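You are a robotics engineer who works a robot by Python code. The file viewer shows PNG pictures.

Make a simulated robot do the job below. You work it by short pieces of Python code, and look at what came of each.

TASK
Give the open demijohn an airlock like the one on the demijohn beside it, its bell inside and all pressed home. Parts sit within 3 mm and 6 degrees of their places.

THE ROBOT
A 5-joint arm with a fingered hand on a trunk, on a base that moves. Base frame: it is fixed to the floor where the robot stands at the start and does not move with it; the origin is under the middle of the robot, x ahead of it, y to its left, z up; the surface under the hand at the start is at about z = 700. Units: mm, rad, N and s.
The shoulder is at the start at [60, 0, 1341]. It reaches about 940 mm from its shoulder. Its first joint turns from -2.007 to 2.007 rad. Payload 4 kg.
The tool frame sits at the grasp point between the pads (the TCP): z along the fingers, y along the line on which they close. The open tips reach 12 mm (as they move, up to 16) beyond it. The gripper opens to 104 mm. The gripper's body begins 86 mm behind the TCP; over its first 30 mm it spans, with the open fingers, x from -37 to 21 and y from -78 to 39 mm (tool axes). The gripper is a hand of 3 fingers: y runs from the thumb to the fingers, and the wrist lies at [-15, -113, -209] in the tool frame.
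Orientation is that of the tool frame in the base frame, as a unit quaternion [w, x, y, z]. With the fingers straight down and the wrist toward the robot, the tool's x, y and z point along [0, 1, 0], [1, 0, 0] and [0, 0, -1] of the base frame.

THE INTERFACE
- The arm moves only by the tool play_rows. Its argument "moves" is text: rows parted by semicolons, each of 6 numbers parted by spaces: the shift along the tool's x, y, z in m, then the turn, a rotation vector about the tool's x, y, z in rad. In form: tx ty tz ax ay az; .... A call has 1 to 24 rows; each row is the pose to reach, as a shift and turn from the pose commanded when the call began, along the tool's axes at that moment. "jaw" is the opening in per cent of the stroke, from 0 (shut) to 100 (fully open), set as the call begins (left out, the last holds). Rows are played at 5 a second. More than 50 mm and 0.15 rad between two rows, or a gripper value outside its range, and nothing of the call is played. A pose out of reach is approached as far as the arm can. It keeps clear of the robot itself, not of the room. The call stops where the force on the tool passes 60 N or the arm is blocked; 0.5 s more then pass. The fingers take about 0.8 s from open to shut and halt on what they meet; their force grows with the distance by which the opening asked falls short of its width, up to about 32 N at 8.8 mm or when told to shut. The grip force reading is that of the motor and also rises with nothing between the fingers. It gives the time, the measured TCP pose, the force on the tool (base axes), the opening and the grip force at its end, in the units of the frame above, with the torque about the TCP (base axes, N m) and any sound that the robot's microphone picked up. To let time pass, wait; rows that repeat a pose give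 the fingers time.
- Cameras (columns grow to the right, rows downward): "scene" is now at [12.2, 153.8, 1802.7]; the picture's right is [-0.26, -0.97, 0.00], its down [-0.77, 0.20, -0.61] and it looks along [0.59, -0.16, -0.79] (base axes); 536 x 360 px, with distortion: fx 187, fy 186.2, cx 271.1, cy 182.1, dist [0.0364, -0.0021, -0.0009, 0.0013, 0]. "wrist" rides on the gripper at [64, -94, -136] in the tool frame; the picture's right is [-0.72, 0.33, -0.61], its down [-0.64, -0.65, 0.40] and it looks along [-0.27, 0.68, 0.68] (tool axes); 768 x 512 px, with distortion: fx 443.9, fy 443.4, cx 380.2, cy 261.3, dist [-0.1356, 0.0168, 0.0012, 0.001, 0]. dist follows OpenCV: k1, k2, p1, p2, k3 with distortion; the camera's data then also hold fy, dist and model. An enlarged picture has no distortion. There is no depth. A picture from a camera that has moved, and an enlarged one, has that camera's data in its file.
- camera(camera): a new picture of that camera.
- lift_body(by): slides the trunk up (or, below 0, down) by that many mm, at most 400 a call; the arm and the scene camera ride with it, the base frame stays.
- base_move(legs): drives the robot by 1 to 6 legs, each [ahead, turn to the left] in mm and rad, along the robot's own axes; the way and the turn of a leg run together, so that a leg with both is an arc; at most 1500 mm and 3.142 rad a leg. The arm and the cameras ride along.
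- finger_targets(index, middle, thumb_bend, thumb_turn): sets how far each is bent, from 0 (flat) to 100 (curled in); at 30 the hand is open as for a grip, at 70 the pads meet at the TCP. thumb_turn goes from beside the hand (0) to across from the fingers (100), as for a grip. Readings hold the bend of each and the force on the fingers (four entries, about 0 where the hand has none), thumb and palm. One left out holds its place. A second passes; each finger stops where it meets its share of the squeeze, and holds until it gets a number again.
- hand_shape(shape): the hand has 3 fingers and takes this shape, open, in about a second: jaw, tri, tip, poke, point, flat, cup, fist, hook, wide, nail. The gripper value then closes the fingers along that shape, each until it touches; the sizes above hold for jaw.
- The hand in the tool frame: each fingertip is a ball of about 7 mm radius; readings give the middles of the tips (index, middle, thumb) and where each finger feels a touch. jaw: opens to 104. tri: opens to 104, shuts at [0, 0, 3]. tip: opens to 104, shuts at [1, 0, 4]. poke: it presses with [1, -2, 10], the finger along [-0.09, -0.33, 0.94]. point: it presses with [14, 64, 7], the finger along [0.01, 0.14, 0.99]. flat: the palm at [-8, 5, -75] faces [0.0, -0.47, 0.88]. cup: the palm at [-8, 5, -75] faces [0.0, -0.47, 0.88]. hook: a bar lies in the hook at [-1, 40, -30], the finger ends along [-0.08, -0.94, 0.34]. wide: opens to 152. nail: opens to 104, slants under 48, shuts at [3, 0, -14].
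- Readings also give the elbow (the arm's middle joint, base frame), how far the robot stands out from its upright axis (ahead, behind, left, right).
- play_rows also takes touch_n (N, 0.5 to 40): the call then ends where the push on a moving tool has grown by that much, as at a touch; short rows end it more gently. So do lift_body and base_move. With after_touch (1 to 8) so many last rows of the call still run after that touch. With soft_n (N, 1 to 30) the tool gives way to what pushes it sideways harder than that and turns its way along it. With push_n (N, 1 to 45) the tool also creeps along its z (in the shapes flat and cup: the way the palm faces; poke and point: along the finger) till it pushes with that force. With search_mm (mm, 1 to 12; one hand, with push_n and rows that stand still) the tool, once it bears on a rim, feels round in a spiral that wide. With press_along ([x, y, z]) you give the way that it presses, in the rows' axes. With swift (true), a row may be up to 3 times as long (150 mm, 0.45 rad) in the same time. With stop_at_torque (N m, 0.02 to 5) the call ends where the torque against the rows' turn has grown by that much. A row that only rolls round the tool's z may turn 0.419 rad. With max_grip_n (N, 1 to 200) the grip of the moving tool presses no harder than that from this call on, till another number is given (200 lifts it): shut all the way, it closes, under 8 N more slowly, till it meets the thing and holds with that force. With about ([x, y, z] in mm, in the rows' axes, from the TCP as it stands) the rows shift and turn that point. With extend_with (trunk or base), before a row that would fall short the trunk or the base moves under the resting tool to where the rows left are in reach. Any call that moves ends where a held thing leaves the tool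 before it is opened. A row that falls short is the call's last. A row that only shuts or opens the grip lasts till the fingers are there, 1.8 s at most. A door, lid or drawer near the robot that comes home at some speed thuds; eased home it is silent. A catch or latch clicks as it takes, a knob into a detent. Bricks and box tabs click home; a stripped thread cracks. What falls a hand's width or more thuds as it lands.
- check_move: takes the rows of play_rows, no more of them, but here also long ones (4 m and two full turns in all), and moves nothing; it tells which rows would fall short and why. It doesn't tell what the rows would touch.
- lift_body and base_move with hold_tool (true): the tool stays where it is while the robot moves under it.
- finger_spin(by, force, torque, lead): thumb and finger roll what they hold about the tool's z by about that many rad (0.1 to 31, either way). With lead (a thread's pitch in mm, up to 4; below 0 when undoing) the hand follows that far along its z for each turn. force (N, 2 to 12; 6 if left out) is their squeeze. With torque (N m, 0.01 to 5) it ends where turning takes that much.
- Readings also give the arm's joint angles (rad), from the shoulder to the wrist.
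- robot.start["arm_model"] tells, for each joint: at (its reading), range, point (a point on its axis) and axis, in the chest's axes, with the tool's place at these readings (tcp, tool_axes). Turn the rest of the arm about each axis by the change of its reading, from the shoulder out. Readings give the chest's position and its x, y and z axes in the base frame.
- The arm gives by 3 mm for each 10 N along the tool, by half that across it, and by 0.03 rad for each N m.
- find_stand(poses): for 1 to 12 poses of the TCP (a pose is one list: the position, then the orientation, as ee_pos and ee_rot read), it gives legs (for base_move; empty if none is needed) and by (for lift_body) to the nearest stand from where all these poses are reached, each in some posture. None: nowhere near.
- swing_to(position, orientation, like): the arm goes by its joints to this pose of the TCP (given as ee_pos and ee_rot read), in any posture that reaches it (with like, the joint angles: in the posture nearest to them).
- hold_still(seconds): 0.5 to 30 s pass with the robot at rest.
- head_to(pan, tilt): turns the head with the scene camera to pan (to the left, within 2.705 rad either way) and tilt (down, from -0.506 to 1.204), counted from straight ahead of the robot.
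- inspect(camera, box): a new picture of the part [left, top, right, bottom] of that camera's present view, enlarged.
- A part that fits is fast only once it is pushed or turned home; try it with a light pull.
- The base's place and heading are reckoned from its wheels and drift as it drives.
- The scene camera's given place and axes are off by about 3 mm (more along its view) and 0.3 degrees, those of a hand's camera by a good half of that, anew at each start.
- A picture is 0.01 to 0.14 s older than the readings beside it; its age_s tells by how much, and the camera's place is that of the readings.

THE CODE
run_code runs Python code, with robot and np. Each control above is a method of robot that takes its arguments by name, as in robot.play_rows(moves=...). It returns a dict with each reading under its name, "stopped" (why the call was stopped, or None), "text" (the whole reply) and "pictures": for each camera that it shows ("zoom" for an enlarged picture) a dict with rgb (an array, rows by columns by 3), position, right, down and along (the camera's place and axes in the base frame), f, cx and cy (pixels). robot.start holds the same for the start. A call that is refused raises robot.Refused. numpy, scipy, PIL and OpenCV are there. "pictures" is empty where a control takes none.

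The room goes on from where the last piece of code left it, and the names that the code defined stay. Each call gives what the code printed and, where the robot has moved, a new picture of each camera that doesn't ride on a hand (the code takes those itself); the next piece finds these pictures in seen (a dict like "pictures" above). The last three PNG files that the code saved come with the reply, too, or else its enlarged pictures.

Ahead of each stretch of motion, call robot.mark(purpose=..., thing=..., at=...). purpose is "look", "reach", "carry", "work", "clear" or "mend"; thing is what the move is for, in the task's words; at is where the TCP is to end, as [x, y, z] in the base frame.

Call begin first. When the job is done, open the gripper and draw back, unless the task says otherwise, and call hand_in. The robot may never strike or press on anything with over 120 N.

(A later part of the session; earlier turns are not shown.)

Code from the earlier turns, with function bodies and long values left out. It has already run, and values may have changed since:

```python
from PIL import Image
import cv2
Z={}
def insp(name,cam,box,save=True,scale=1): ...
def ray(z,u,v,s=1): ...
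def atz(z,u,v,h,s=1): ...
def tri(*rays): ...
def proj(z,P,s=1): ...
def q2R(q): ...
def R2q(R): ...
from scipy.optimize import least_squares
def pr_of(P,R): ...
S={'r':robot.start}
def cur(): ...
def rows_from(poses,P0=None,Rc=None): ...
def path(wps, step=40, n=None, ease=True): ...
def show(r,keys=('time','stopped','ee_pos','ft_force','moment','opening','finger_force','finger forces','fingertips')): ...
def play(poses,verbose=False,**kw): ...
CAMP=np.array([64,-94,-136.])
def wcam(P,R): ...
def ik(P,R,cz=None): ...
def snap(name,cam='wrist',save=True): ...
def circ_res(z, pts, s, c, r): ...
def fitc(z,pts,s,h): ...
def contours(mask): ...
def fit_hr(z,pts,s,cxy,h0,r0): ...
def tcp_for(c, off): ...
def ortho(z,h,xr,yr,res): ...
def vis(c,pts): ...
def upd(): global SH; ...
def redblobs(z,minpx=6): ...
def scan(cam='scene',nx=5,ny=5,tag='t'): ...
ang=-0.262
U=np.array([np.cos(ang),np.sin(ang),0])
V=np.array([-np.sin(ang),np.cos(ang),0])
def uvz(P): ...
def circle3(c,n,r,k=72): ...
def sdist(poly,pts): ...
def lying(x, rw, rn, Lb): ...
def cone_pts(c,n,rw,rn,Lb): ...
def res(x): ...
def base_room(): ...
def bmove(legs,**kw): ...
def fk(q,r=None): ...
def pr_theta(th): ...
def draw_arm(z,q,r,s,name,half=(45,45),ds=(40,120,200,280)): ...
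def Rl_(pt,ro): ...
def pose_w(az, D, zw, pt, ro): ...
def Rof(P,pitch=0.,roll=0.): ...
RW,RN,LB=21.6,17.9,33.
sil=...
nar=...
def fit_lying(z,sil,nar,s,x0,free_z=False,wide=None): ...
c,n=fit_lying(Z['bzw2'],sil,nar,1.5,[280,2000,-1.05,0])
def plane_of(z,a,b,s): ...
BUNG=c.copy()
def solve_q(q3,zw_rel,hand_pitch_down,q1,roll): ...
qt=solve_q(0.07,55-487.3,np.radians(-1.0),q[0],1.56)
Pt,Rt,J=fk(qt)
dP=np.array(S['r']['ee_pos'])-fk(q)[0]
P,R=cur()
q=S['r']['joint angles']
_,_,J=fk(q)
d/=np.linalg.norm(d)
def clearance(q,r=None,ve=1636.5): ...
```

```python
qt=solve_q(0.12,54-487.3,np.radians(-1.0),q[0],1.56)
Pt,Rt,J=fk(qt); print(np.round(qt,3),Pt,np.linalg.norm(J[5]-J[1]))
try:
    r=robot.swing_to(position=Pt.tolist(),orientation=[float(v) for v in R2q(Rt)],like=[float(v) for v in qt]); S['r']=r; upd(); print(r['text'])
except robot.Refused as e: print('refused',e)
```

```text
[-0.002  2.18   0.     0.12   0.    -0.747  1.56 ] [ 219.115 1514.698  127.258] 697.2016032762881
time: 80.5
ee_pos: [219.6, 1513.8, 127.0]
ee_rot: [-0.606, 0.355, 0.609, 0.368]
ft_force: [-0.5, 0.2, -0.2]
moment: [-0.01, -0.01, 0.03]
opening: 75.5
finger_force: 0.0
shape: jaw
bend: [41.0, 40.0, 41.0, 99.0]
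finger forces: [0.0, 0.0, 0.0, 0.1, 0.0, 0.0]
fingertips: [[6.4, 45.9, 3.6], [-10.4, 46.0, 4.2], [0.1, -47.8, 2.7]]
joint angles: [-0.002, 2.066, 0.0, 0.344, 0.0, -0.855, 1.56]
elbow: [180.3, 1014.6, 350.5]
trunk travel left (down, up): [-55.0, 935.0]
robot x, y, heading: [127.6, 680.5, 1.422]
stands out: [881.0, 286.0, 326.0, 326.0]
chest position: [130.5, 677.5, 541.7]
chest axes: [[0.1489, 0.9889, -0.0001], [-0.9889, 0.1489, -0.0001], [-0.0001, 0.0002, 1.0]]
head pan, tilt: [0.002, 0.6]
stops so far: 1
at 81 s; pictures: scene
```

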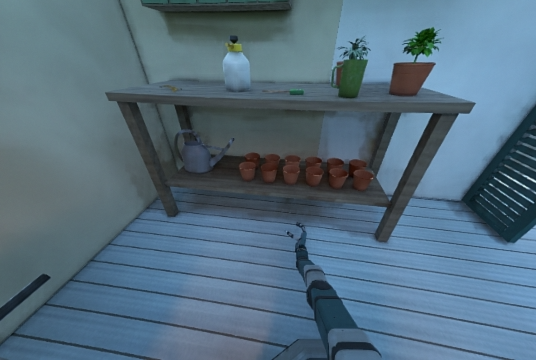

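```python
h=S['r']['robot x, y, heading'][2]
pt,ro=pr_theta(90)
Pc,Rc=pose_w(h-0.02,698.6,52+54.5,pt,ro)
print(Pc,robot.check_move(moves=rows_from([(Pc,Rc)]))['text'])
r=play([(Pc,Rc)]*2,jaw=100); upd(); print(r['joint angles'],fk(r['joint angles'])[2][5])
r=robot.lift_body(by=-54); S['r']=r; upd(); show(r); print(r['joint angles'],fk(r['joint angles'])[2][5],r['trunk travel left (down, up)'])
```

```text
[ 235.893 1513.55   121.55 ] every row is in reach
fingertips at the last pose, as now bent (base frame): [[274.0, 1539.0, 128.0], [274.0, 1539.0, 111.0], [192.0, 1496.0, 122.0]]
time=81.5; stopped=None; ee_pos=[234.4, 1512.4, 123.3]; ft_force=[0.1, 0.1, -0.8]; moment=[-0.01, -0.01, -0.02]; opening=98.2; finger_force=0.1; finger forces=[0.0, 0.0, 0.1, 0.0, 0.1, 0.0]; fingertips=[[5.4, 54.0, 3.7], [-11.1, 58.1, 3.8], [0.1, -59.5, 2.1]]
  tool z [-0.459  0.889  0.001] y [0.889 0.459 0.002] chest z 541.4
[0.019, 2.194, 0.0, 0.098, 0.0, -0.721, 1.569] [ 230.813 1273.891  107.046]
time=82.3; stopped=None; ee_pos=[235.3, 1511.6, 108.8]; ft_force=[-0.7, -0.6, -0.9]; moment=[0.02, 0.02, -0.01]; opening=98.2; finger_force=0.0; finger forces=[0.0, 0.0, 0.0, 0.0, 0.0, 0.1]; fingertips=[[5.4, 54.0, 3.7], [-11.1, 58.1, 3.8], [0.1, -59.5, 2.1]]
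  tool z [-0.459  0.889  0.001] y [0.889 0.459 0.002] chest z 529.7
[0.019, 2.187, 0.0, 0.112, 0.0, -0.731, 1.569] [ 229.437 1274.932   95.096] [-42.0, 948.0]
at 82 s; pictures: scene
```

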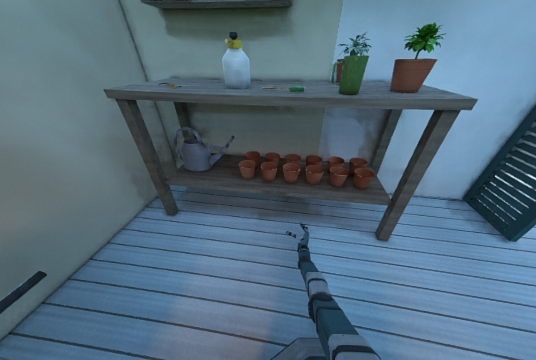

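```python
print(r['text'])
```

```text
time: 82.3
ee_pos: [235.3, 1511.6, 108.8]
ee_rot: [-0.604, 0.367, 0.604, 0.369]
ft_force: [-0.7, -0.6, -0.9]
moment: [0.02, 0.02, -0.01]
opening: 98.2
finger_force: 0.0
shape: jaw
bend: [33.0, 30.0, 33.0, 97.0]
finger forces: [0.0, 0.0, 0.0, 0.0, 0.0, 0.1]
fingertips: [[5.4, 54.0, 3.7], [-11.1, 58.1, 3.8], [0.1, -59.5, 2.1]]
joint angles: [0.019, 2.187, 0.0, 0.112, 0.0, -0.731, 1.569]
elbow: [182.3, 987.6, 303.3]
out of reach, approached as far as the arm can: row 1 (row 1: the arm would meet the robot's body; short by 41.0 mm and 0.0 rad)
trunk travel left (down, up): [-42.0, 948.0]
robot x, y, heading: [127.6, 680.5, 1.422]
stands out: [888.0, 286.0, 326.0, 326.0]
chest position: [129.1, 678.4, 529.7]
chest axes: [[0.1489, 0.9889, -0.0001], [-0.9889, 0.1489, -0.0001], [-0.0001, 0.0001, 1.0]]
head pan, tilt: [0.002, 0.6]
stops so far: 1
at 82 s; pictures: none, as the robot has not moved
```

```python
E0=-152.6*U+1635.9*V+[0,0,270.3]; E1=-265.7*U+1640.3*V+[0,0,270.3]
def edge_gap(q,shift=np.zeros(3),r=None):
    P,R,J=fk(q,r); W=J[5]+shift; fa=(J[4]-J[5])/np.linalg.norm(J[4]-J[5])
    lat=np.cross([0,0,1],J[5]-J[1]); lat/=np.linalg.norm(lat); up=np.cross(lat,fa); up*=np.sign(up[2])
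    out=[]
    for s_ in (-30,0,30):
        t=((W+s_*lat-E0)@lat)/((E1-E0)@lat); X=E0+t*(E1-E0); out.append(((X-W)@up,(X-W)@fa))
    return np.round(out,1).tolist()
def plan(off):
    q=list(S['r']['joint angles']); h=S['r']['robot x, y, heading'][2]; fw=np.array([np.cos(h),np.sin(h),0])
    dP=np.array(S['r']['ee_pos'])-fk(q)[0]
    def f(x):
        qq=[x[0],q[1],0,q[3],0,x[1],x[2]]; P,R,J=fk(qq)
        return np.r_[P+dP+R@off+fw*x[3]-BUNG,R[2,1]*300]
    x=least_squares(f,[q[0],q[5]+0.3,1.3,480]).x; qq=[x[0],q[1],0,q[3],0,x[1],x[2]]
    P,R,J=fk(qq)
    print(off,'q',np.round(qq,3),'drive',x[3].round(1),'gap',edge_gap(qq,fw*x[3]),'z az',np.degrees(np.arctan2(R[1,2],R[0,2])-ang).round(1),'theta',np.degrees(np.arccos(-R[2,2])).round(1))
    return qq,x[3]
for off in ([-2.5,0,4],[-2.5,15,8],[-2.5,22,9],[-2.5,30,9]): qq,dr=plan(np.array(off))
z=insp('basez','scene',[230,250,430,360],scale=2)
```

```text
[-2.5  0.   4. ] q [ 0.026  2.187  0.     0.112  0.    -0.404  1.315] drive 488.2 gap [[34.3, 224.8], [36.8, 221.9], [39.3, 219.1]] z az 134.4 theta 66.5
[-2.5 15.   8. ] q [ 0.014  2.187  0.     0.112  0.    -0.41   1.32 ] drive 475.8 gap [[42.7, 215.3], [45.5, 212.2], [48.3, 209.1]] z az 135.0 theta 66.9
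[-2.5 22.   9. ] q [ 0.008  2.187  0.     0.112  0.    -0.412  1.321] drive 470.7 gap [[46.2, 211.4], [49.1, 208.1], [52.0, 204.9]] z az 135.3 theta 67.0
[-2.5 30.   9. ] q [-0.     2.187  0.     0.112  0.    -0.412  1.321] drive 465.8 gap [[49.7, 207.5], [52.7, 204.1], [55.8, 200.7]] z az 135.8 theta 67.0
basez (357, 536, 3) {'position': array([ -37. ,  731.8, 1017.6]), 'right': array([ 0.989, -0.147,  0.   ]), 'down': array([-0.083, -0.559, -0.825]), 'along': array([ 0.121,  0.816, -0.565]), 'f': np.float64(513.8), 'cx': np.float64(112.3), 'cy': np.float64(-129.6), 'age_s': np.float64(0.028)}
at 82 s; pictures: basez.png
```

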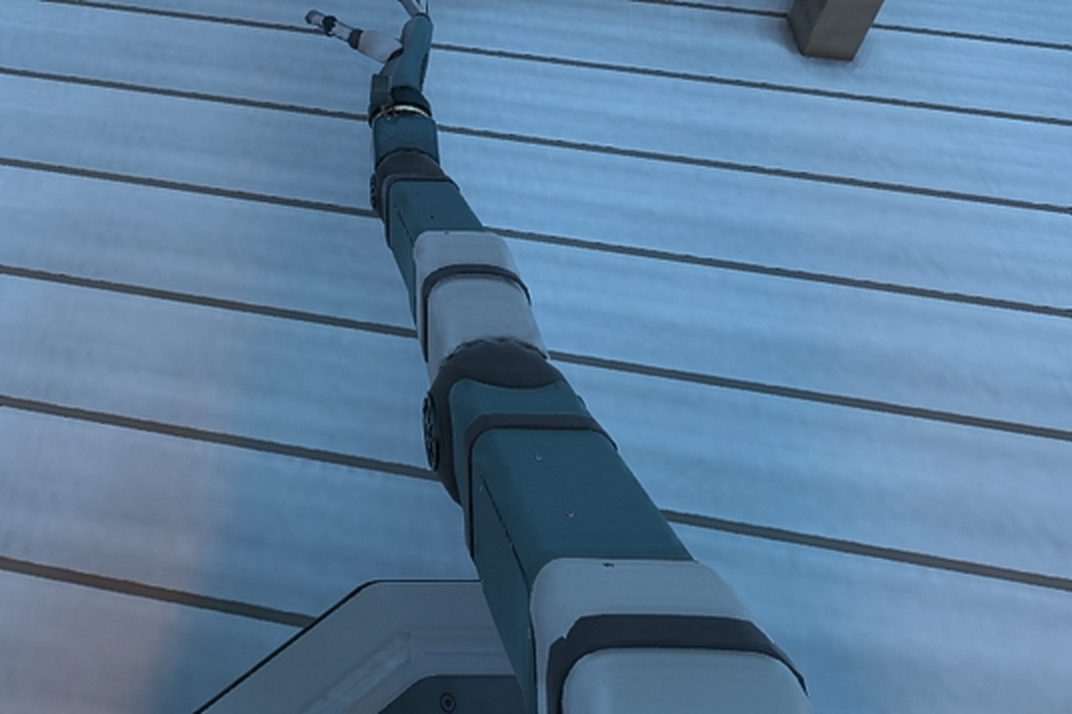

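```python
z=insp('fa1','scene',[290,262,362,310],scale=2,save=False)
q=S['r']['joint angles']; P,R,J=fk(q); W=J[5]; fa=(J[4]-W)/np.linalg.norm(J[4]-W)
lat=np.cross([0,0,1],J[5]-J[1]); lat/=np.linalg.norm(lat); up=np.cross(lat,fa); up*=np.sign(up[2])
FA1=(W.copy(),fa.copy(),lat.copy(),up.copy())
Image.fromarray(z['rgb']).resize((1340,892),Image.LANCZOS).save('fa1.png')
draw_arm(z,q,S['r'],2.5,'d1.png',half=(35,40),ds=(40,120,210,280))
z=insp('fa2','scene',[280,222,325,272],scale=2.5,save=False)
im=np.array(Image.fromarray(z['rgb']).resize((1340,892),Image.LANCZOS))
P,R=cur()
for X in list(np.array(S['r']['fingertips'])@R.T+P)+[P+R@CAMP,W]:
    cv2.circle(im,tuple(proj(z,X,2.5)[0].round().astype(int)),4,(255,0,0),-1)
Image.fromarray(im).save('d2.png')
```

```text
fa1 (357, 536, 3) {'position': array([ -37. ,  731.8, 1017.6]), 'right': array([ 0.989, -0.147,  0.   ]), 'down': array([-0.083, -0.559, -0.825]), 'along': array([ 0.121,  0.816, -0.565]), 'f': np.float64(1408.0), 'cx': np.float64(-138.6), 'cy': np.float64(-595.7), 'age_s': np.float64(0.028)}
fa2 (357, 536, 3) {'position': array([ -37. ,  731.8, 1017.6]), 'right': array([ 0.989, -0.147,  0.   ]), 'down': array([-0.083, -0.559, -0.825]), 'along': array([ 0.121,  0.816, -0.565]), 'f': np.float64(1343.0), 'cx': np.float64(43.8), 'cy': np.float64(-286.4), 'age_s': np.float64(0.028)}
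at 82 s; pictures: fa1.png, d1.png, d2.png
```

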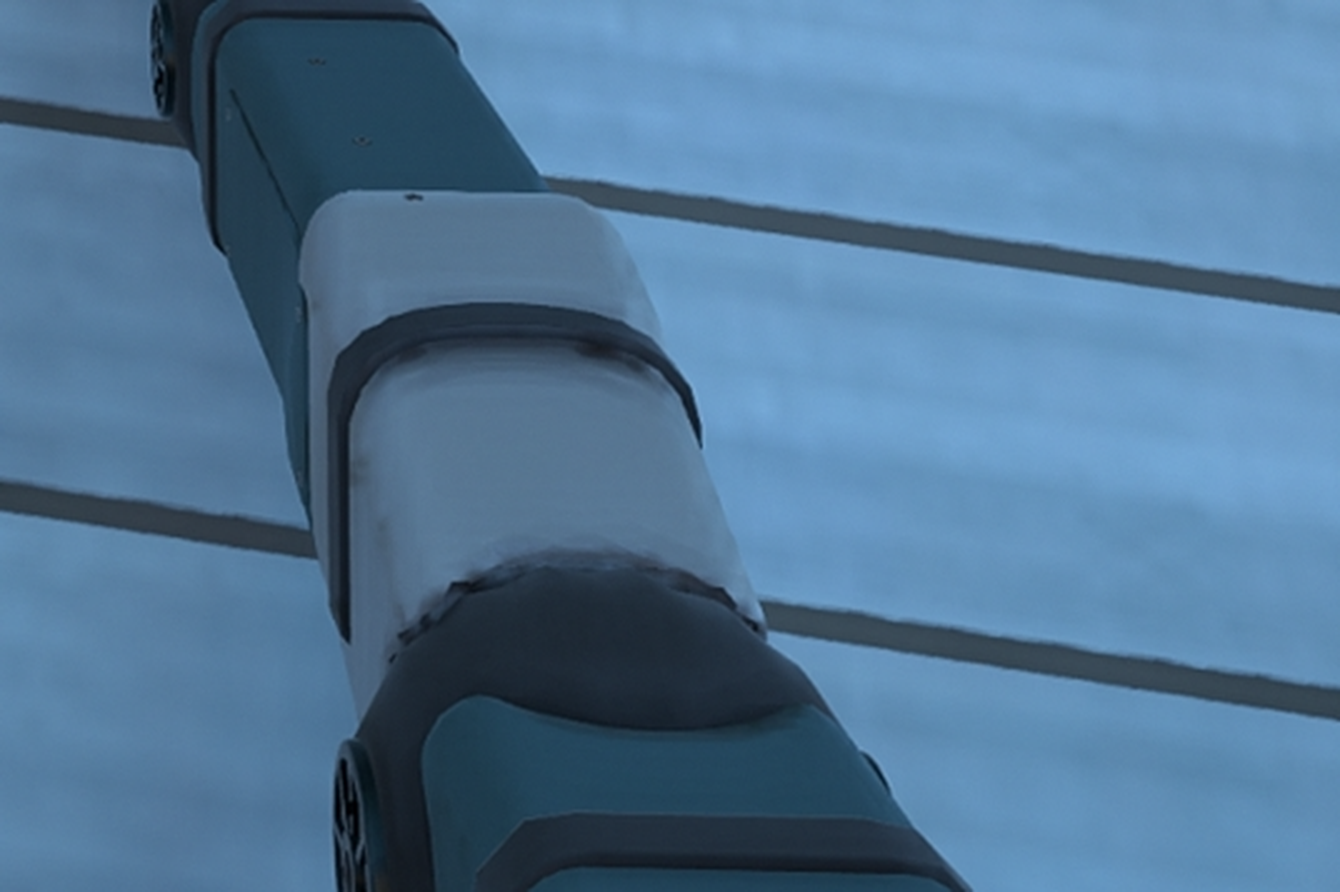

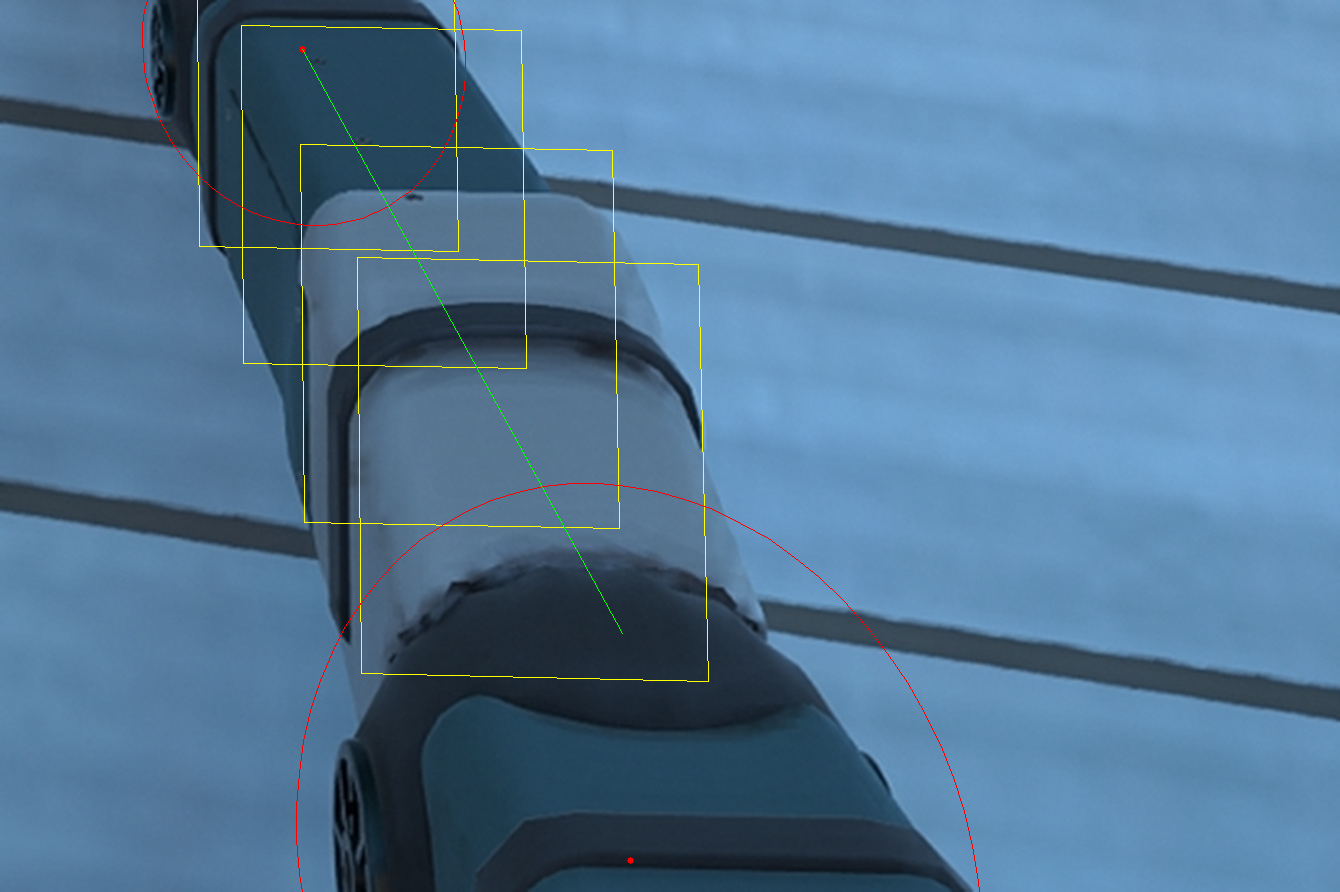

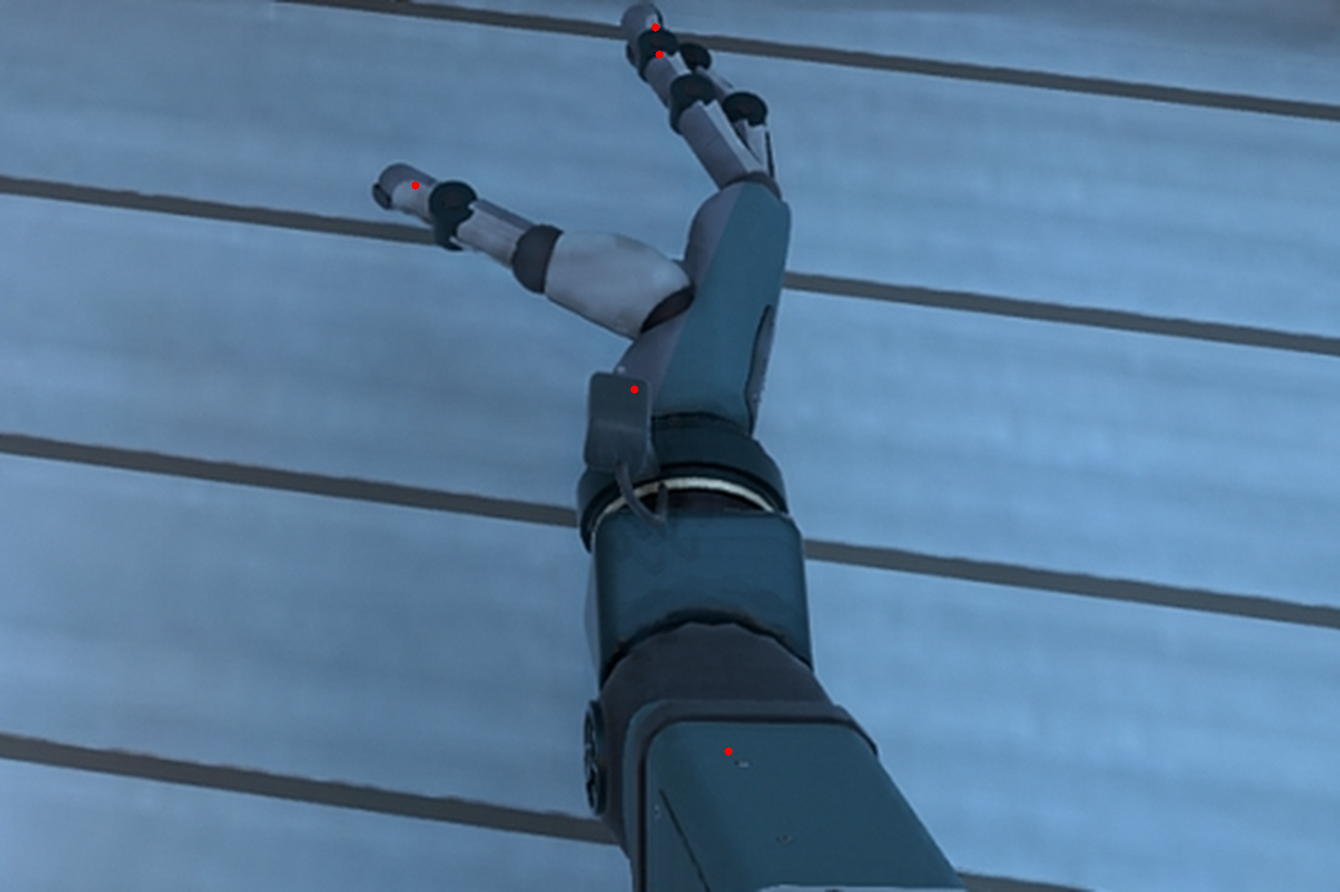

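```python
def play_joint(qt,n,**kw):
    q0=np.array(S['r']['joint angles']); P0,R0_,_=fk(q0)
    ps=[fk(q0+(np.array(qt)-q0)*k/n)[:2] for k in range(1,n+1)]
    r=robot.play_rows(moves=rows_from(ps,P0,R0_),**kw); S['r']=r; upd(); show(r); print(r['joint angles'],fk(r['joint angles'])[2][5],r['text'].split('head pan, tilt')[1].split('\n')[1:],[l for l in r['text'].split('\n') if 'reach' in l])
    return r
qq,dr=plan(np.array([-3.5,20,8]))
r=play_joint(qq,6,max_grip_n=6)
r=robot.finger_targets(index=18,middle=18); S['r']=r; print(r['fingertips'],r['bend'],r['joint angles'])
```

```text
[-3.5 20.   8. ] q [ 0.008  2.187  0.     0.112  0.    -0.414  1.323] drive 472.8 gap [[44.8, 212.9], [47.7, 209.7], [50.6, 206.5]] z az 135.2 theta 67.2
time=83.9; stopped=None; ee_pos=[222.7, 1504.2, 27.9]; ft_force=[0.0, 0.6, 0.5]; moment=[0.0, -0.02, 0.0]; opening=98.2; finger_force=0.0; finger forces=[0.0, 0.0, 0.0, 0.1, 0.0, 0.0]; fingertips=[[5.4, 54.0, 3.7], [-11.1, 58.1, 3.8], [0.1, -59.5, 2.1]]
  tool z [-0.464  0.796 -0.389] y [ 0.865  0.502 -0.005] chest z 529.5
[0.009, 2.059, 0.0, 0.36, 0.0, -0.532, 1.326] [ 224.035 1275.664   96.176] ['stops so far: 1'] []
[[6.0, 47.0, 5.8], [-11.2, 72.3, 0.6], [0.6, -60.8, 1.4]] [36.0, 22.0, 33.0, 97.0] [0.009, 2.059, 0.0, 0.36, 0.0, -0.531, 1.326]
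at 85 s; pictures: scene
```

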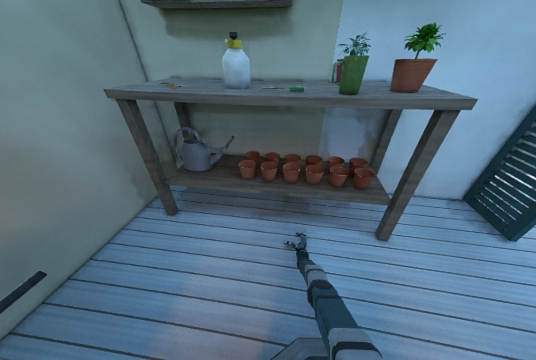

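```python
def plan2(off,q3,zw,dz):
    q=list(S['r']['joint angles']); h=S['r']['robot x, y, heading'][2]; fw=np.array([np.cos(h),np.sin(h),0])
    dP=np.array(S['r']['ee_pos'])-fk(q)[0]+[0,0,dz]
    def f(x):
        qq=[x[0],x[4],0,q3,0,x[1],x[2]]; P,R,J=fk(qq)
        return np.r_[P+dP+R@off+fw*x[3]-BUNG,R[2,1]*300,J[5][2]+dz-zw]
    x=least_squares(f,[q[0],q[5],1.3,480,q[1]]).x; qq=[x[0],x[4],0,q3,0,x[1],x[2]]
    P,R,J=fk(qq)
    print(off,'q',np.round(qq,3),'drive',x[3].round(1),'gap',edge_gap(qq,fw*x[3]+[0,0,dz]),'z az',np.degrees(np.arctan2(R[1,2],R[0,2])-ang).round(1),'theta',np.degrees(np.arccos(-R[2,2])).round(1),'elbow z',J[3][2]+dz)
    return qq,x[3]
for off in ([-3,0,4],[-3,10,6],[-3,20,8]): plan2(np.array(off),0.34,60,-42)
qq,dr=plan2(np.array([-3.,12,6]),0.34,60,-42)
r=play_joint(qq,3,jaw=100)
r=robot.lift_body(by=-42); S['r']=r; upd(); print(r['text'],fk(r['joint angles'])[2][5])
```

```text
[-3  0  4] q [ 0.026  2.058  0.     0.34   0.    -0.634  1.423] drive 473.8 gap [[42.5, 246.6], [45.3, 244.0], [48.1, 241.5]] z az 132.8 theta 76.1 elbow z 295.70699093930847
[-3 10  6] q [ 0.017  2.058  0.     0.34   0.    -0.636  1.424] drive 466.4 gap [[48.1, 241.4], [51.1, 238.7], [54.1, 235.9]] z az 133.3 theta 76.2 elbow z 295.70699089617653
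[-3 20  8] q [ 0.009  2.058  0.     0.34   0.    -0.638  1.426] drive 458.9 gap [[53.8, 236.2], [57.0, 233.3], [60.2, 230.4]] z az 133.7 theta 76.3 elbow z 295.70699085344074
[-3. 12.  6.] q [ 0.015  2.058  0.     0.34   0.    -0.636  1.424] drive 465.2 gap [[49.0, 240.6], [52.1, 237.8], [55.1, 235.0]] z az 133.4 theta 76.2 elbow z 295.70699088615186
time=86.5; stopped=None; ee_pos=[230.0, 1514.2, 65.6]; ft_force=[0.1, 0.4, -0.2]; moment=[-0.01, 0.0, 0.03]; opening=98.3; finger_force=0.0; finger forces=[0.0, 0.0, 0.0, 0.1, 0.1, 0.0]; fingertips=[[5.8, 56.7, 3.2], [-10.8, 60.5, 3.7], [0.4, -59.8, 2.4]]
  tool z [-0.463  0.854 -0.238] y [0.879 0.477 0.001] chest z 529.4
[0.014, 2.054, 0.0, 0.353, 0.0, -0.644, 1.422] [ 227.347 1279.01   100.657] ['stops so far: 1'] []
time: 87.4
ee_pos: [229.8, 1515.6, 23.3]
ee_rot: [-0.53, 0.402, 0.676, 0.316]
ft_force: [-0.2, 1.3, -0.4]
moment: [0.01, -0.02, 0.01]
opening: 98.3
finger_force: 0.0
shape: jaw
bend: [31.0, 30.0, 33.0, 97.0]
finger forces: [0.0, 0.1, 0.0, 0.0, 0.0, 0.0]
fingertips: [[5.8, 56.7, 3.2], [-10.8, 60.5, 3.7], [0.4, -59.8, 2.4]]
joint angles: [0.014, 2.053, 0.0, 0.353, 0.0, -0.644, 1.422]
elbow: [183.2, 1017.2, 296.4]
trunk travel left (down, up): [0.0, 990.0]
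robot x, y, heading: [127.6, 680.5, 1.422]
stands out: [891.0, 286.0, 326.0, 326.0]
chest position: [129.9, 678.5, 487.5]
chest axes: [[0.1489, 0.9889, -0.0002], [-0.9889, 0.1489, -0.0001], [-0.0001, 0.0002, 1.0]]
head pan, tilt: [0.002, 0.6]
stops so far: 1 [ 228.217 1279.49    59.245]
at 87 s; pictures: scene
```

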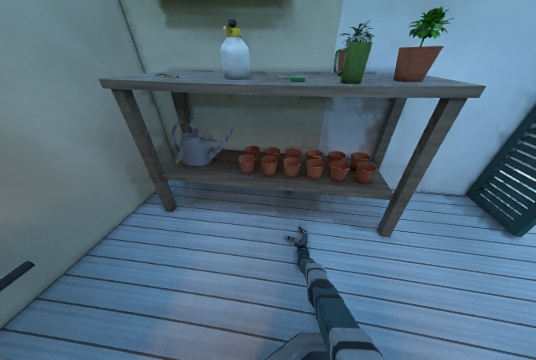

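```python
ok=bmove([[385,0]])
w14=snap('w14')
uv=proj(w14,BUNG)[0]; print(uv)
z=insp('bzw3','wrist',[int(uv[0]-90),int(uv[1]-60),int(uv[0]+90),int(uv[1]+60)],scale=1.5)
z=insp('gap1','scene',[275,215,365,290],scale=2.5)
print(edge_gap(S['r']['joint angles']))
```

```text
base [193.1, 1067.9, 1.423] room [ -90.09  1081.472   96.543] t 89.8 ee [283.7, 1901.3, 23.9] F [0.7, 0.2, 0.2] q [0.014, 2.054, 0.0, 0.349, 0.0, -0.642, 1.422] ['stops so far: 1']
[324.599 285.697]
bzw3 (512, 768, 3) {'position': array([ 258.8, 1756.4,  118.4]), 'right': array([ 0.658, -0.514, -0.551]), 'down': array([-0.685, -0.104, -0.721]), 'along': array([ 0.313,  0.852, -0.421]), 'f': np.float64(1855.5), 'cx': np.float64(624.9), 'cy': np.float64(154.9), 'age_s': np.float64(0.05)}
gap1 (357, 536, 3) {'position': array([  23.2, 1118.1,  975.6]), 'right': array([ 0.99, -0.14,  0.  ]), 'down': array([-0.079, -0.56 , -0.825]), 'along': array([ 0.116,  0.817, -0.565]), 'f': np.float64(896.8), 'cx': np.float64(36.4), 'cy': np.float64(-157.2), 'age_s': np.float64(0.039)}
[[102.8, 191.7], [106.0, 188.8], [109.2, 185.8]]
at 90 s; pictures: scene, w14.png, bzw3.png, gap1.png
```

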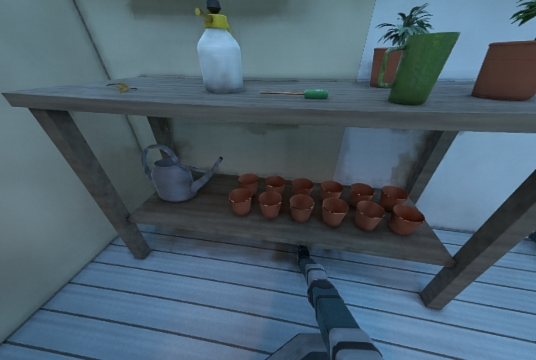

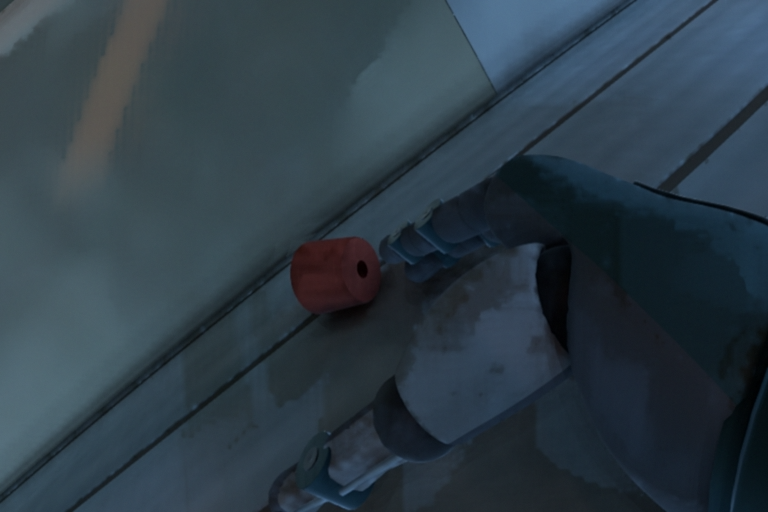

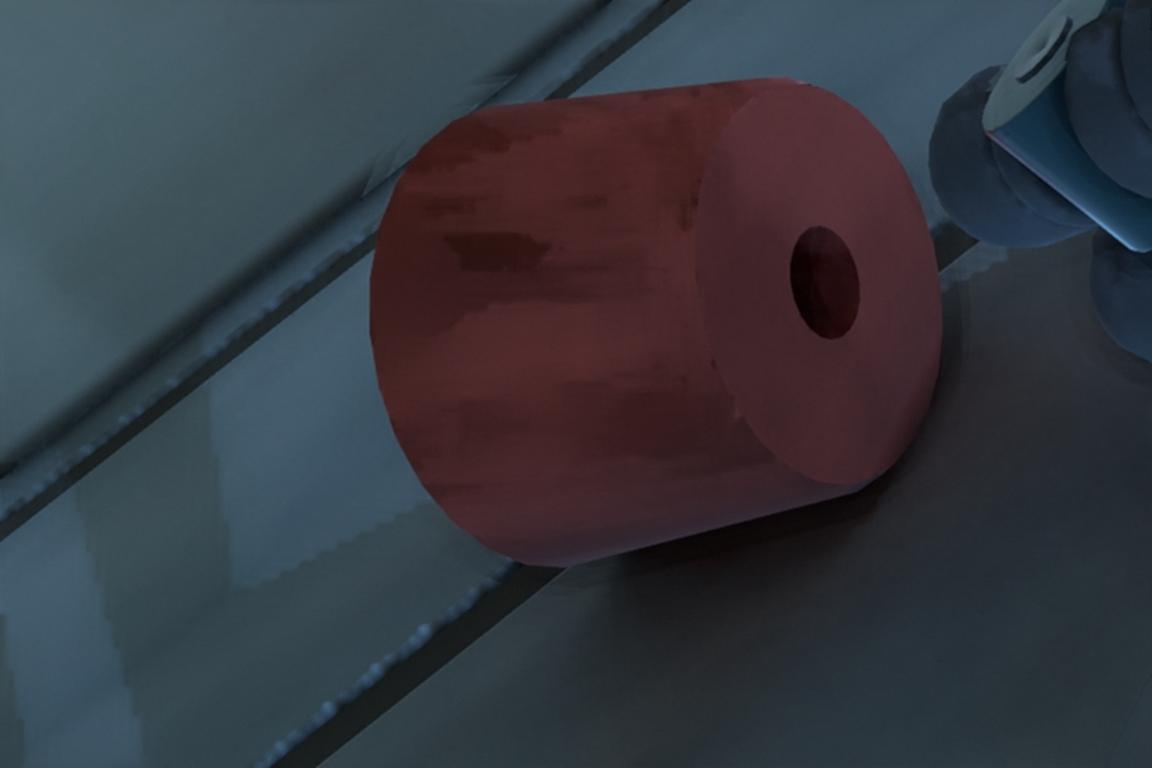

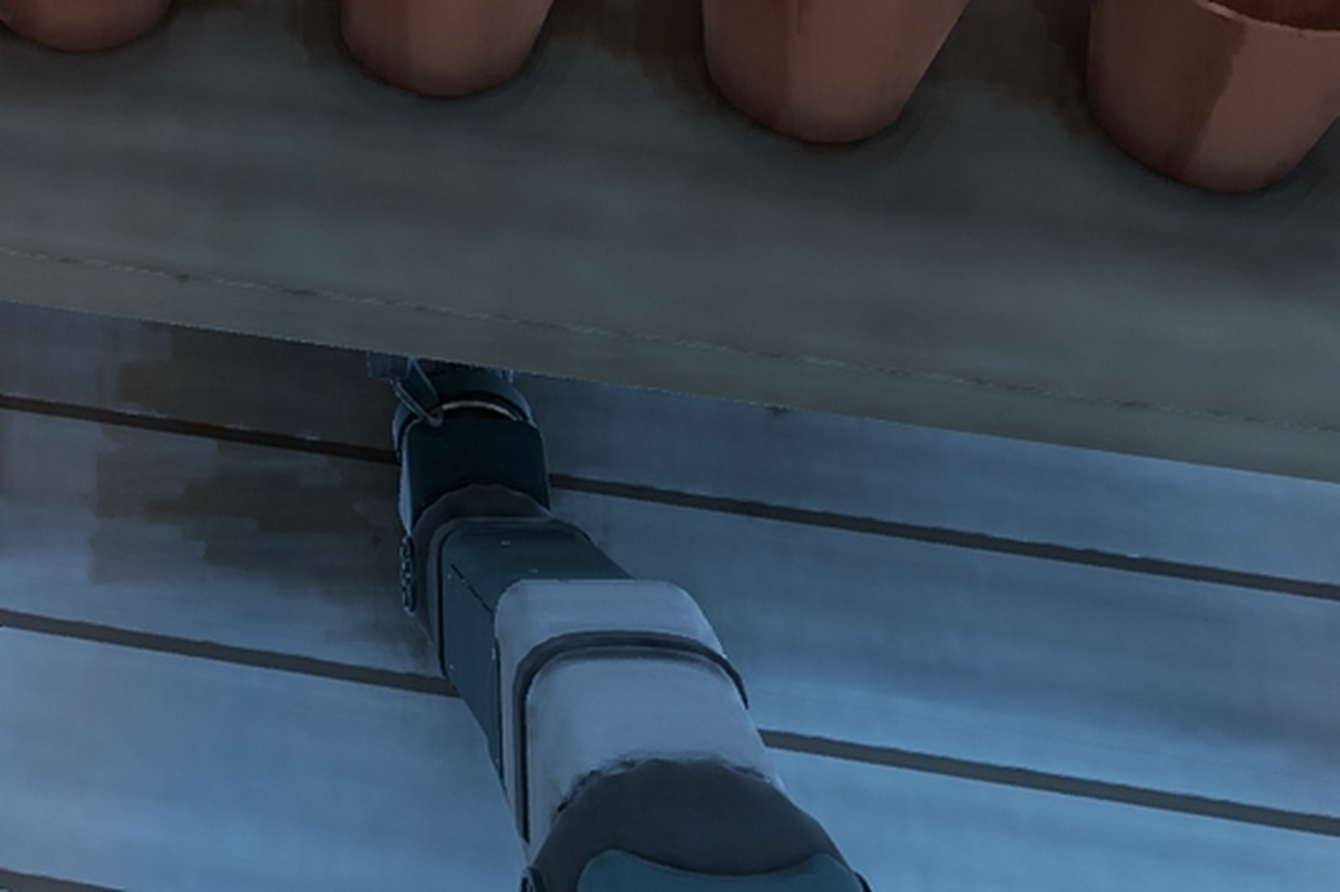

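```python
sil=[(775,77),(815,84),(860,112),(898,162),(926,228),(942,305),(939,370),(920,425),(890,468),(858,491),(565,567),(520,562),(465,532),(418,477),(384,398),(370,315),(376,235),(398,175),(432,137),(478,109)]
nar=[(815,84),(860,112),(898,162),(926,228),(942,305),(939,370),(920,425),(890,468),(850,485),(805,476),(760,440),(722,380),(700,300),(696,225),(708,160),(735,113),(775,88)]
c,n=fit_lying(Z['bzw3'],sil,nar,1.5,[313,1986,-1.05,0]); c2,n2=fit_lying(Z['bzw3'],sil,nar,1.5,[c[0],c[1],-1.05,0.1],True)
BUNG=c.copy()
P,R=cur(); h=S['r']['robot x, y, heading'][2]; fw=np.array([np.cos(h),np.sin(h),0])
print('n in tool',R.T@n)
ea,eb=atz(Z['gap1'],20,304,270.3,2.5),atz(Z['gap1'],1300,478,270.3,2.5); print(uvz(ea),uvz(eb),uvz(E0),uvz(E1))
E0,E1=ea,eb
for d in (60,70,75,80,85,90): print(d,R.T@(c-P-fw*d),R.T@(c2-P-fw*d),edge_gap(S['r']['joint angles'],fw*d))
```

```text
fit [ 317.806 1983.585   -1.066    0.   ] rms px 3.17 room [-206.813 1998.209   19.627] az room -46.1
fit [ 316.972 1980.968   -1.058    1.401] rms px 2.23 room [-206.941 1995.465   21.028] az room -45.6
n in tool [-0.348 -0.001 -0.938]
[-361.895 1636.18   270.3  ] [ 100.631 1616.788  270.3  ] [-152.6 1635.9  270.3] [-265.7 1640.3  270.3]
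60 [-2.271 33.22   8.622] [-1.365 31.223  6.455] [[52.0, 237.9], [55.3, 234.9], [58.6, 231.9]]
70 [-4.182 27.139  0.917] [-3.276 25.142 -1.25 ] [[44.6, 244.6], [47.9, 241.6], [51.2, 238.6]]
75 [-5.138 24.099 -2.936] [-4.231 22.101 -5.103] [[41.0, 247.9], [44.2, 244.9], [47.5, 241.9]]
80 [-6.093 21.058 -6.789] [-5.187 19.061 -8.956] [[37.3, 251.3], [40.6, 248.3], [43.9, 245.3]]
85 [ -7.048  18.018 -10.641] [ -6.142  16.02  -12.808] [[33.6, 254.7], [36.9, 251.7], [40.2, 248.7]]
90 [ -8.004  14.977 -14.494] [ -7.098  12.98  -16.661] [[29.9, 258.0], [33.2, 255.0], [36.5, 252.0]]
at 90 s; pictures: none, as the robot has not moved
```

```python
qq=list(S['r']['joint angles']); qq[0]+=14/780
r=play_joint(qq,2)
P,R=cur()
for d in (66,70,74): print(d,R.T@(BUNG-P-fw*d),edge_gap(S['r']['joint angles'],fw*d))
g=edge_gap(S['r']['joint angles'],fw*69)[0][0]
if g>42:
    ok=bmove([[69,0]],touch_n=5)
    P,R=cur(); print(R.T@(BUNG-P),edge_gap(S['r']['joint angles']))
    z=insp('bzw4','wrist',[270,240,480,400],scale=1.5)
    z=insp('gap2','scene',[285,245,350,295],scale=2.5)
```

```text
time=90.5; stopped=None; ee_pos=[296.1, 1901.1, 22.9]; ft_force=[0.2, 0.2, 0.1]; moment=[-0.02, -0.01, 0.01]; opening=98.3; finger_force=0.0; finger forces=[0.1, 0.0, 0.0, 0.0, 0.1, 0.1]; fingertips=[[5.8, 56.7, 3.2], [-10.8, 60.5, 3.7], [0.4, -59.8, 2.4]]
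  tool z [-0.453  0.859 -0.238] y [0.884 0.468 0.004] chest z 487.1
[0.031, 2.054, 0.0, 0.351, 0.0, -0.644, 1.421] [ 293.494 1665.458   58.95 ] ['stops so far: 1'] []
66 [-0.969 18.627 10.125] [[47.4, 242.3], [50.4, 239.6], [53.3, 237.0]]
70 [-1.727 16.256  6.994] [[44.5, 244.9], [47.4, 242.3], [50.3, 239.6]]
74 [-2.484 13.885  3.862] [[41.5, 247.6], [44.5, 245.0], [47.4, 242.3]]
base [200.7, 1132.8, 1.428] room [ -99.559 1146.126   96.83 ] t 92.4 ee [307.2, 1970.7, 23.9] F [0.3, 0.8, 0.4] q [0.031, 2.054, 0.0, 0.351, 0.0, -0.644, 1.421] ['stops so far: 1']
[-2.66  15.394  7.26 ] [[44.3, 244.9], [47.2, 242.2], [50.1, 239.6]]
bzw4 (512, 768, 3) {'position': array([ 279.8, 1823.8,  117.6]), 'right': array([ 0.649, -0.527, -0.549]), 'down': array([-0.687, -0.094, -0.721]), 'along': array([ 0.328,  0.845, -0.422]), 'f': np.float64(1391.0), 'cx': np.float64(401.1), 'cy': np.float64(67.4), 'age_s': np.float64(0.042)}
gap2 (357, 536, 3) {'position': array([  33.4, 1187.4,  975.6]), 'right': array([ 0.99, -0.14,  0.  ]), 'down': array([-0.079, -0.56 , -0.825]), 'along': array([ 0.116,  0.817, -0.565]), 'f': np.float64(1349.5), 'cx': np.float64(-62.9), 'cy': np.float64(-451.6), 'age_s': np.float64(0.031)}
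at 92 s; pictures: scene, bzw4.png, gap2.png
```

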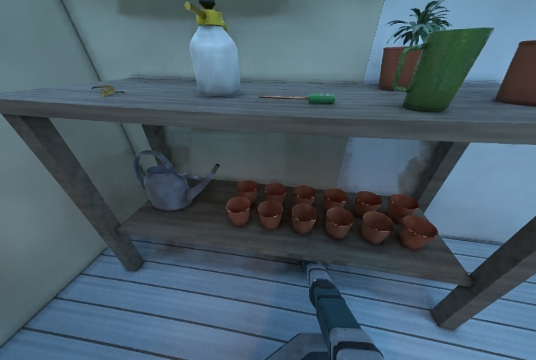

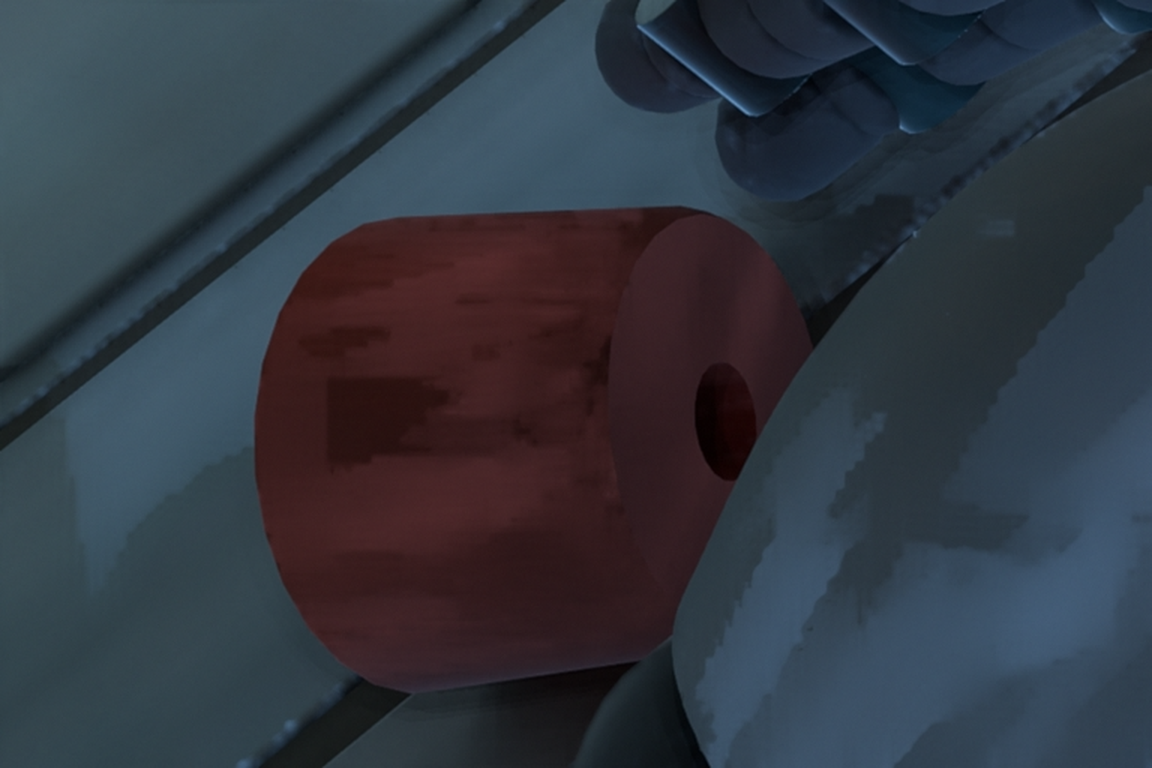

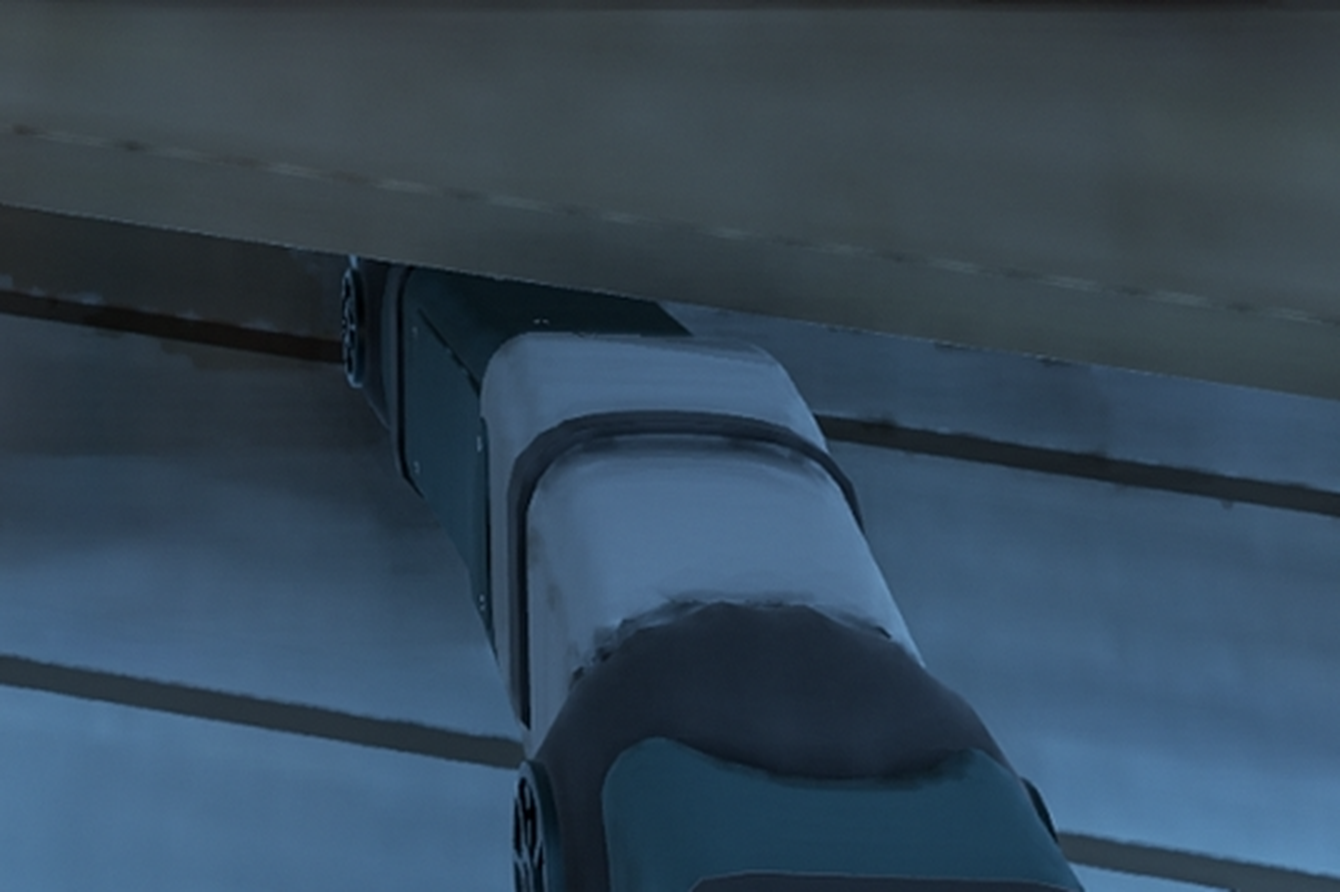

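```python
sil=[(680,206),(715,214),(750,237),(785,280),(808,335),(640,660),(412,692),(370,682),(330,652),(295,605),(268,535),(255,445),(262,365),(280,305),(310,260),(355,227),(400,217)]
nar=[(715,214),(750,237),(785,280),(808,335),(660,575),(630,520),(612,445),(608,365),(622,295),(645,248),(680,219)]
c,n=fit_lying(Z['bzw4'],sil,nar,1.5,[317,1983,-1.05,0]); c2,n2=fit_lying(Z['bzw4'],sil,nar,1.5,[c[0],c[1],-1.05,0.1],True)
P,R=cur(); print(R.T@(c-P),R.T@(c2-P),R.T@n)
o=R.T@((c+c2)/2-P)
if abs(o[0]+2.5)<3 and o[2]<11:
    r=robot.play_rows(moves='0 0 0 0 0 0',jaw=0,max_grip_n=6); S['r']=r; print(r['text'])
    z=insp('bzw5','wrist',[270,260,480,420],scale=1.5)
```

```text
fit [ 317.948 1979.165   -1.069    0.   ] rms px 3.18 room [-205.532 1993.976   19.627] az room -46.2
fit [ 317.684 1978.083   -1.065    0.891] rms px 2.54 room [-205.506 1992.863   20.518] az room -46.0
[-3.604 13.448  3.403] [-2.936 12.711  2.381] [-0.346  0.014 -0.938]
time: 95.8
ee_pos: [307.7, 1970.3, 23.9]
ee_rot: [-0.528, 0.405, 0.675, 0.319]
ft_force: [-0.1, 0.1, -0.5]
mean force: [0.02, 0.17, -0.07]
moment: [0.01, -0.02, 0.01]
opening: 53.7
finger_force: 5.8
shape: jaw
bend: [35.0, 60.0, 53.0, 100.0]
finger forces: [0.0, 3.8, 0.1, 0.1, 3.5, 0.0]
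fingertips: [[6.5, 50.9, 5.8], [-10.3, 20.2, 3.9], [-0.1, -29.1, 3.0]]
touch: [-, [-9.2, 15.5, 4.7], [-0.5, -23.0, 4.3]]
joint angles: [0.031, 2.054, 0.0, 0.351, 0.0, -0.644, 1.421]
elbow: [258.7, 1472.0, 296.7]
joints allow a turn about the tool's z of: [0.524, 0.0]
trunk travel left (down, up): [0.0, 990.0]
robot x, y, heading: [200.7, 1132.5, 1.426]
stands out: [888.0, 286.0, 326.0, 326.0]
chest position: [201.3, 1134.1, 487.4]
chest axes: [[0.1422, 0.9898, -0.0001], [-0.9898, 0.1422, -0.0001], [-0.0001, 0.0001, 1.0]]
head pan, tilt: [0.002, 0.6]
stops so far: 1
bzw5 (512, 768, 3) {'position': array([ 280.2, 1823.4,  117.5]), 'right': array([ 0.648, -0.527, -0.549]), 'down': array([-0.687, -0.093, -0.721]), 'along': array([ 0.329,  0.845, -0.422]), 'f': np.float64(1383.4), 'cx': np.float64(401.2), 'cy': np.float64(4.0), 'age_s': np.float64(0.053)}
at 96 s; pictures: scene, bzw5.png
```

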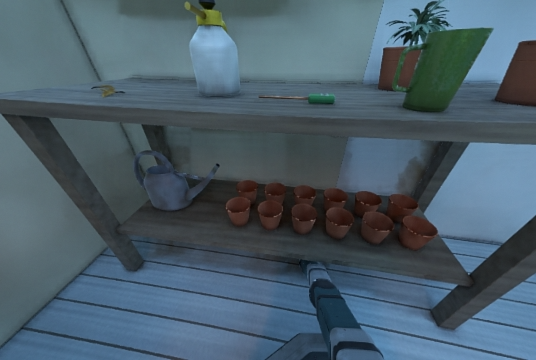

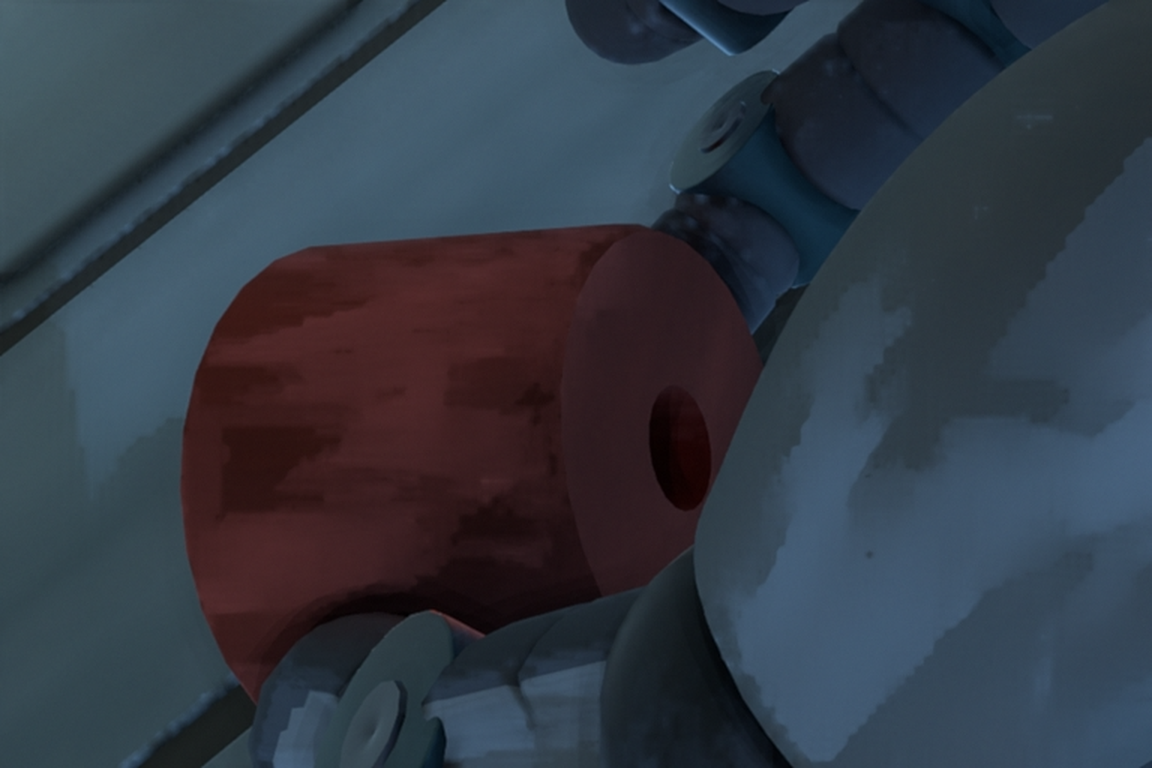

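```python
r=robot.finger_targets(index=62); S['r']=r
print({k:r.get(k) for k in ('time','bend','finger forces','fingertips','touch','finger_force','opening')})
z=insp('bzw5','wrist',[270,180,570,420],scale=1.5)
```

```text
{'time': 96.9, 'bend': [43.0, 60.0, 53.0, 100.0], 'finger forces': [0.0, 3.8, 0.0, 0.1, 3.6, 0.0], 'fingertips': [[8.1, 39.3, 6.8], [-10.3, 20.2, 3.9], [-0.1, -29.1, 3.0]], 'touch': [None, [-10.0, 15.4, 4.3], [-1.1, -23.0, 3.6]], 'finger_force': 3.0, 'opening': 52.6}
bzw5 (512, 768, 3) {'position': array([ 280.2, 1823.5,  117.6]), 'right': array([ 0.648, -0.527, -0.549]), 'down': array([-0.687, -0.093, -0.721]), 'along': array([ 0.329,  0.845, -0.422]), 'f': np.float64(910.2), 'cx': np.float64(296.9), 'cy': np.float64(172.1), 'age_s': np.float64(0.043)}
at 97 s; pictures: scene, bzw5.png
```

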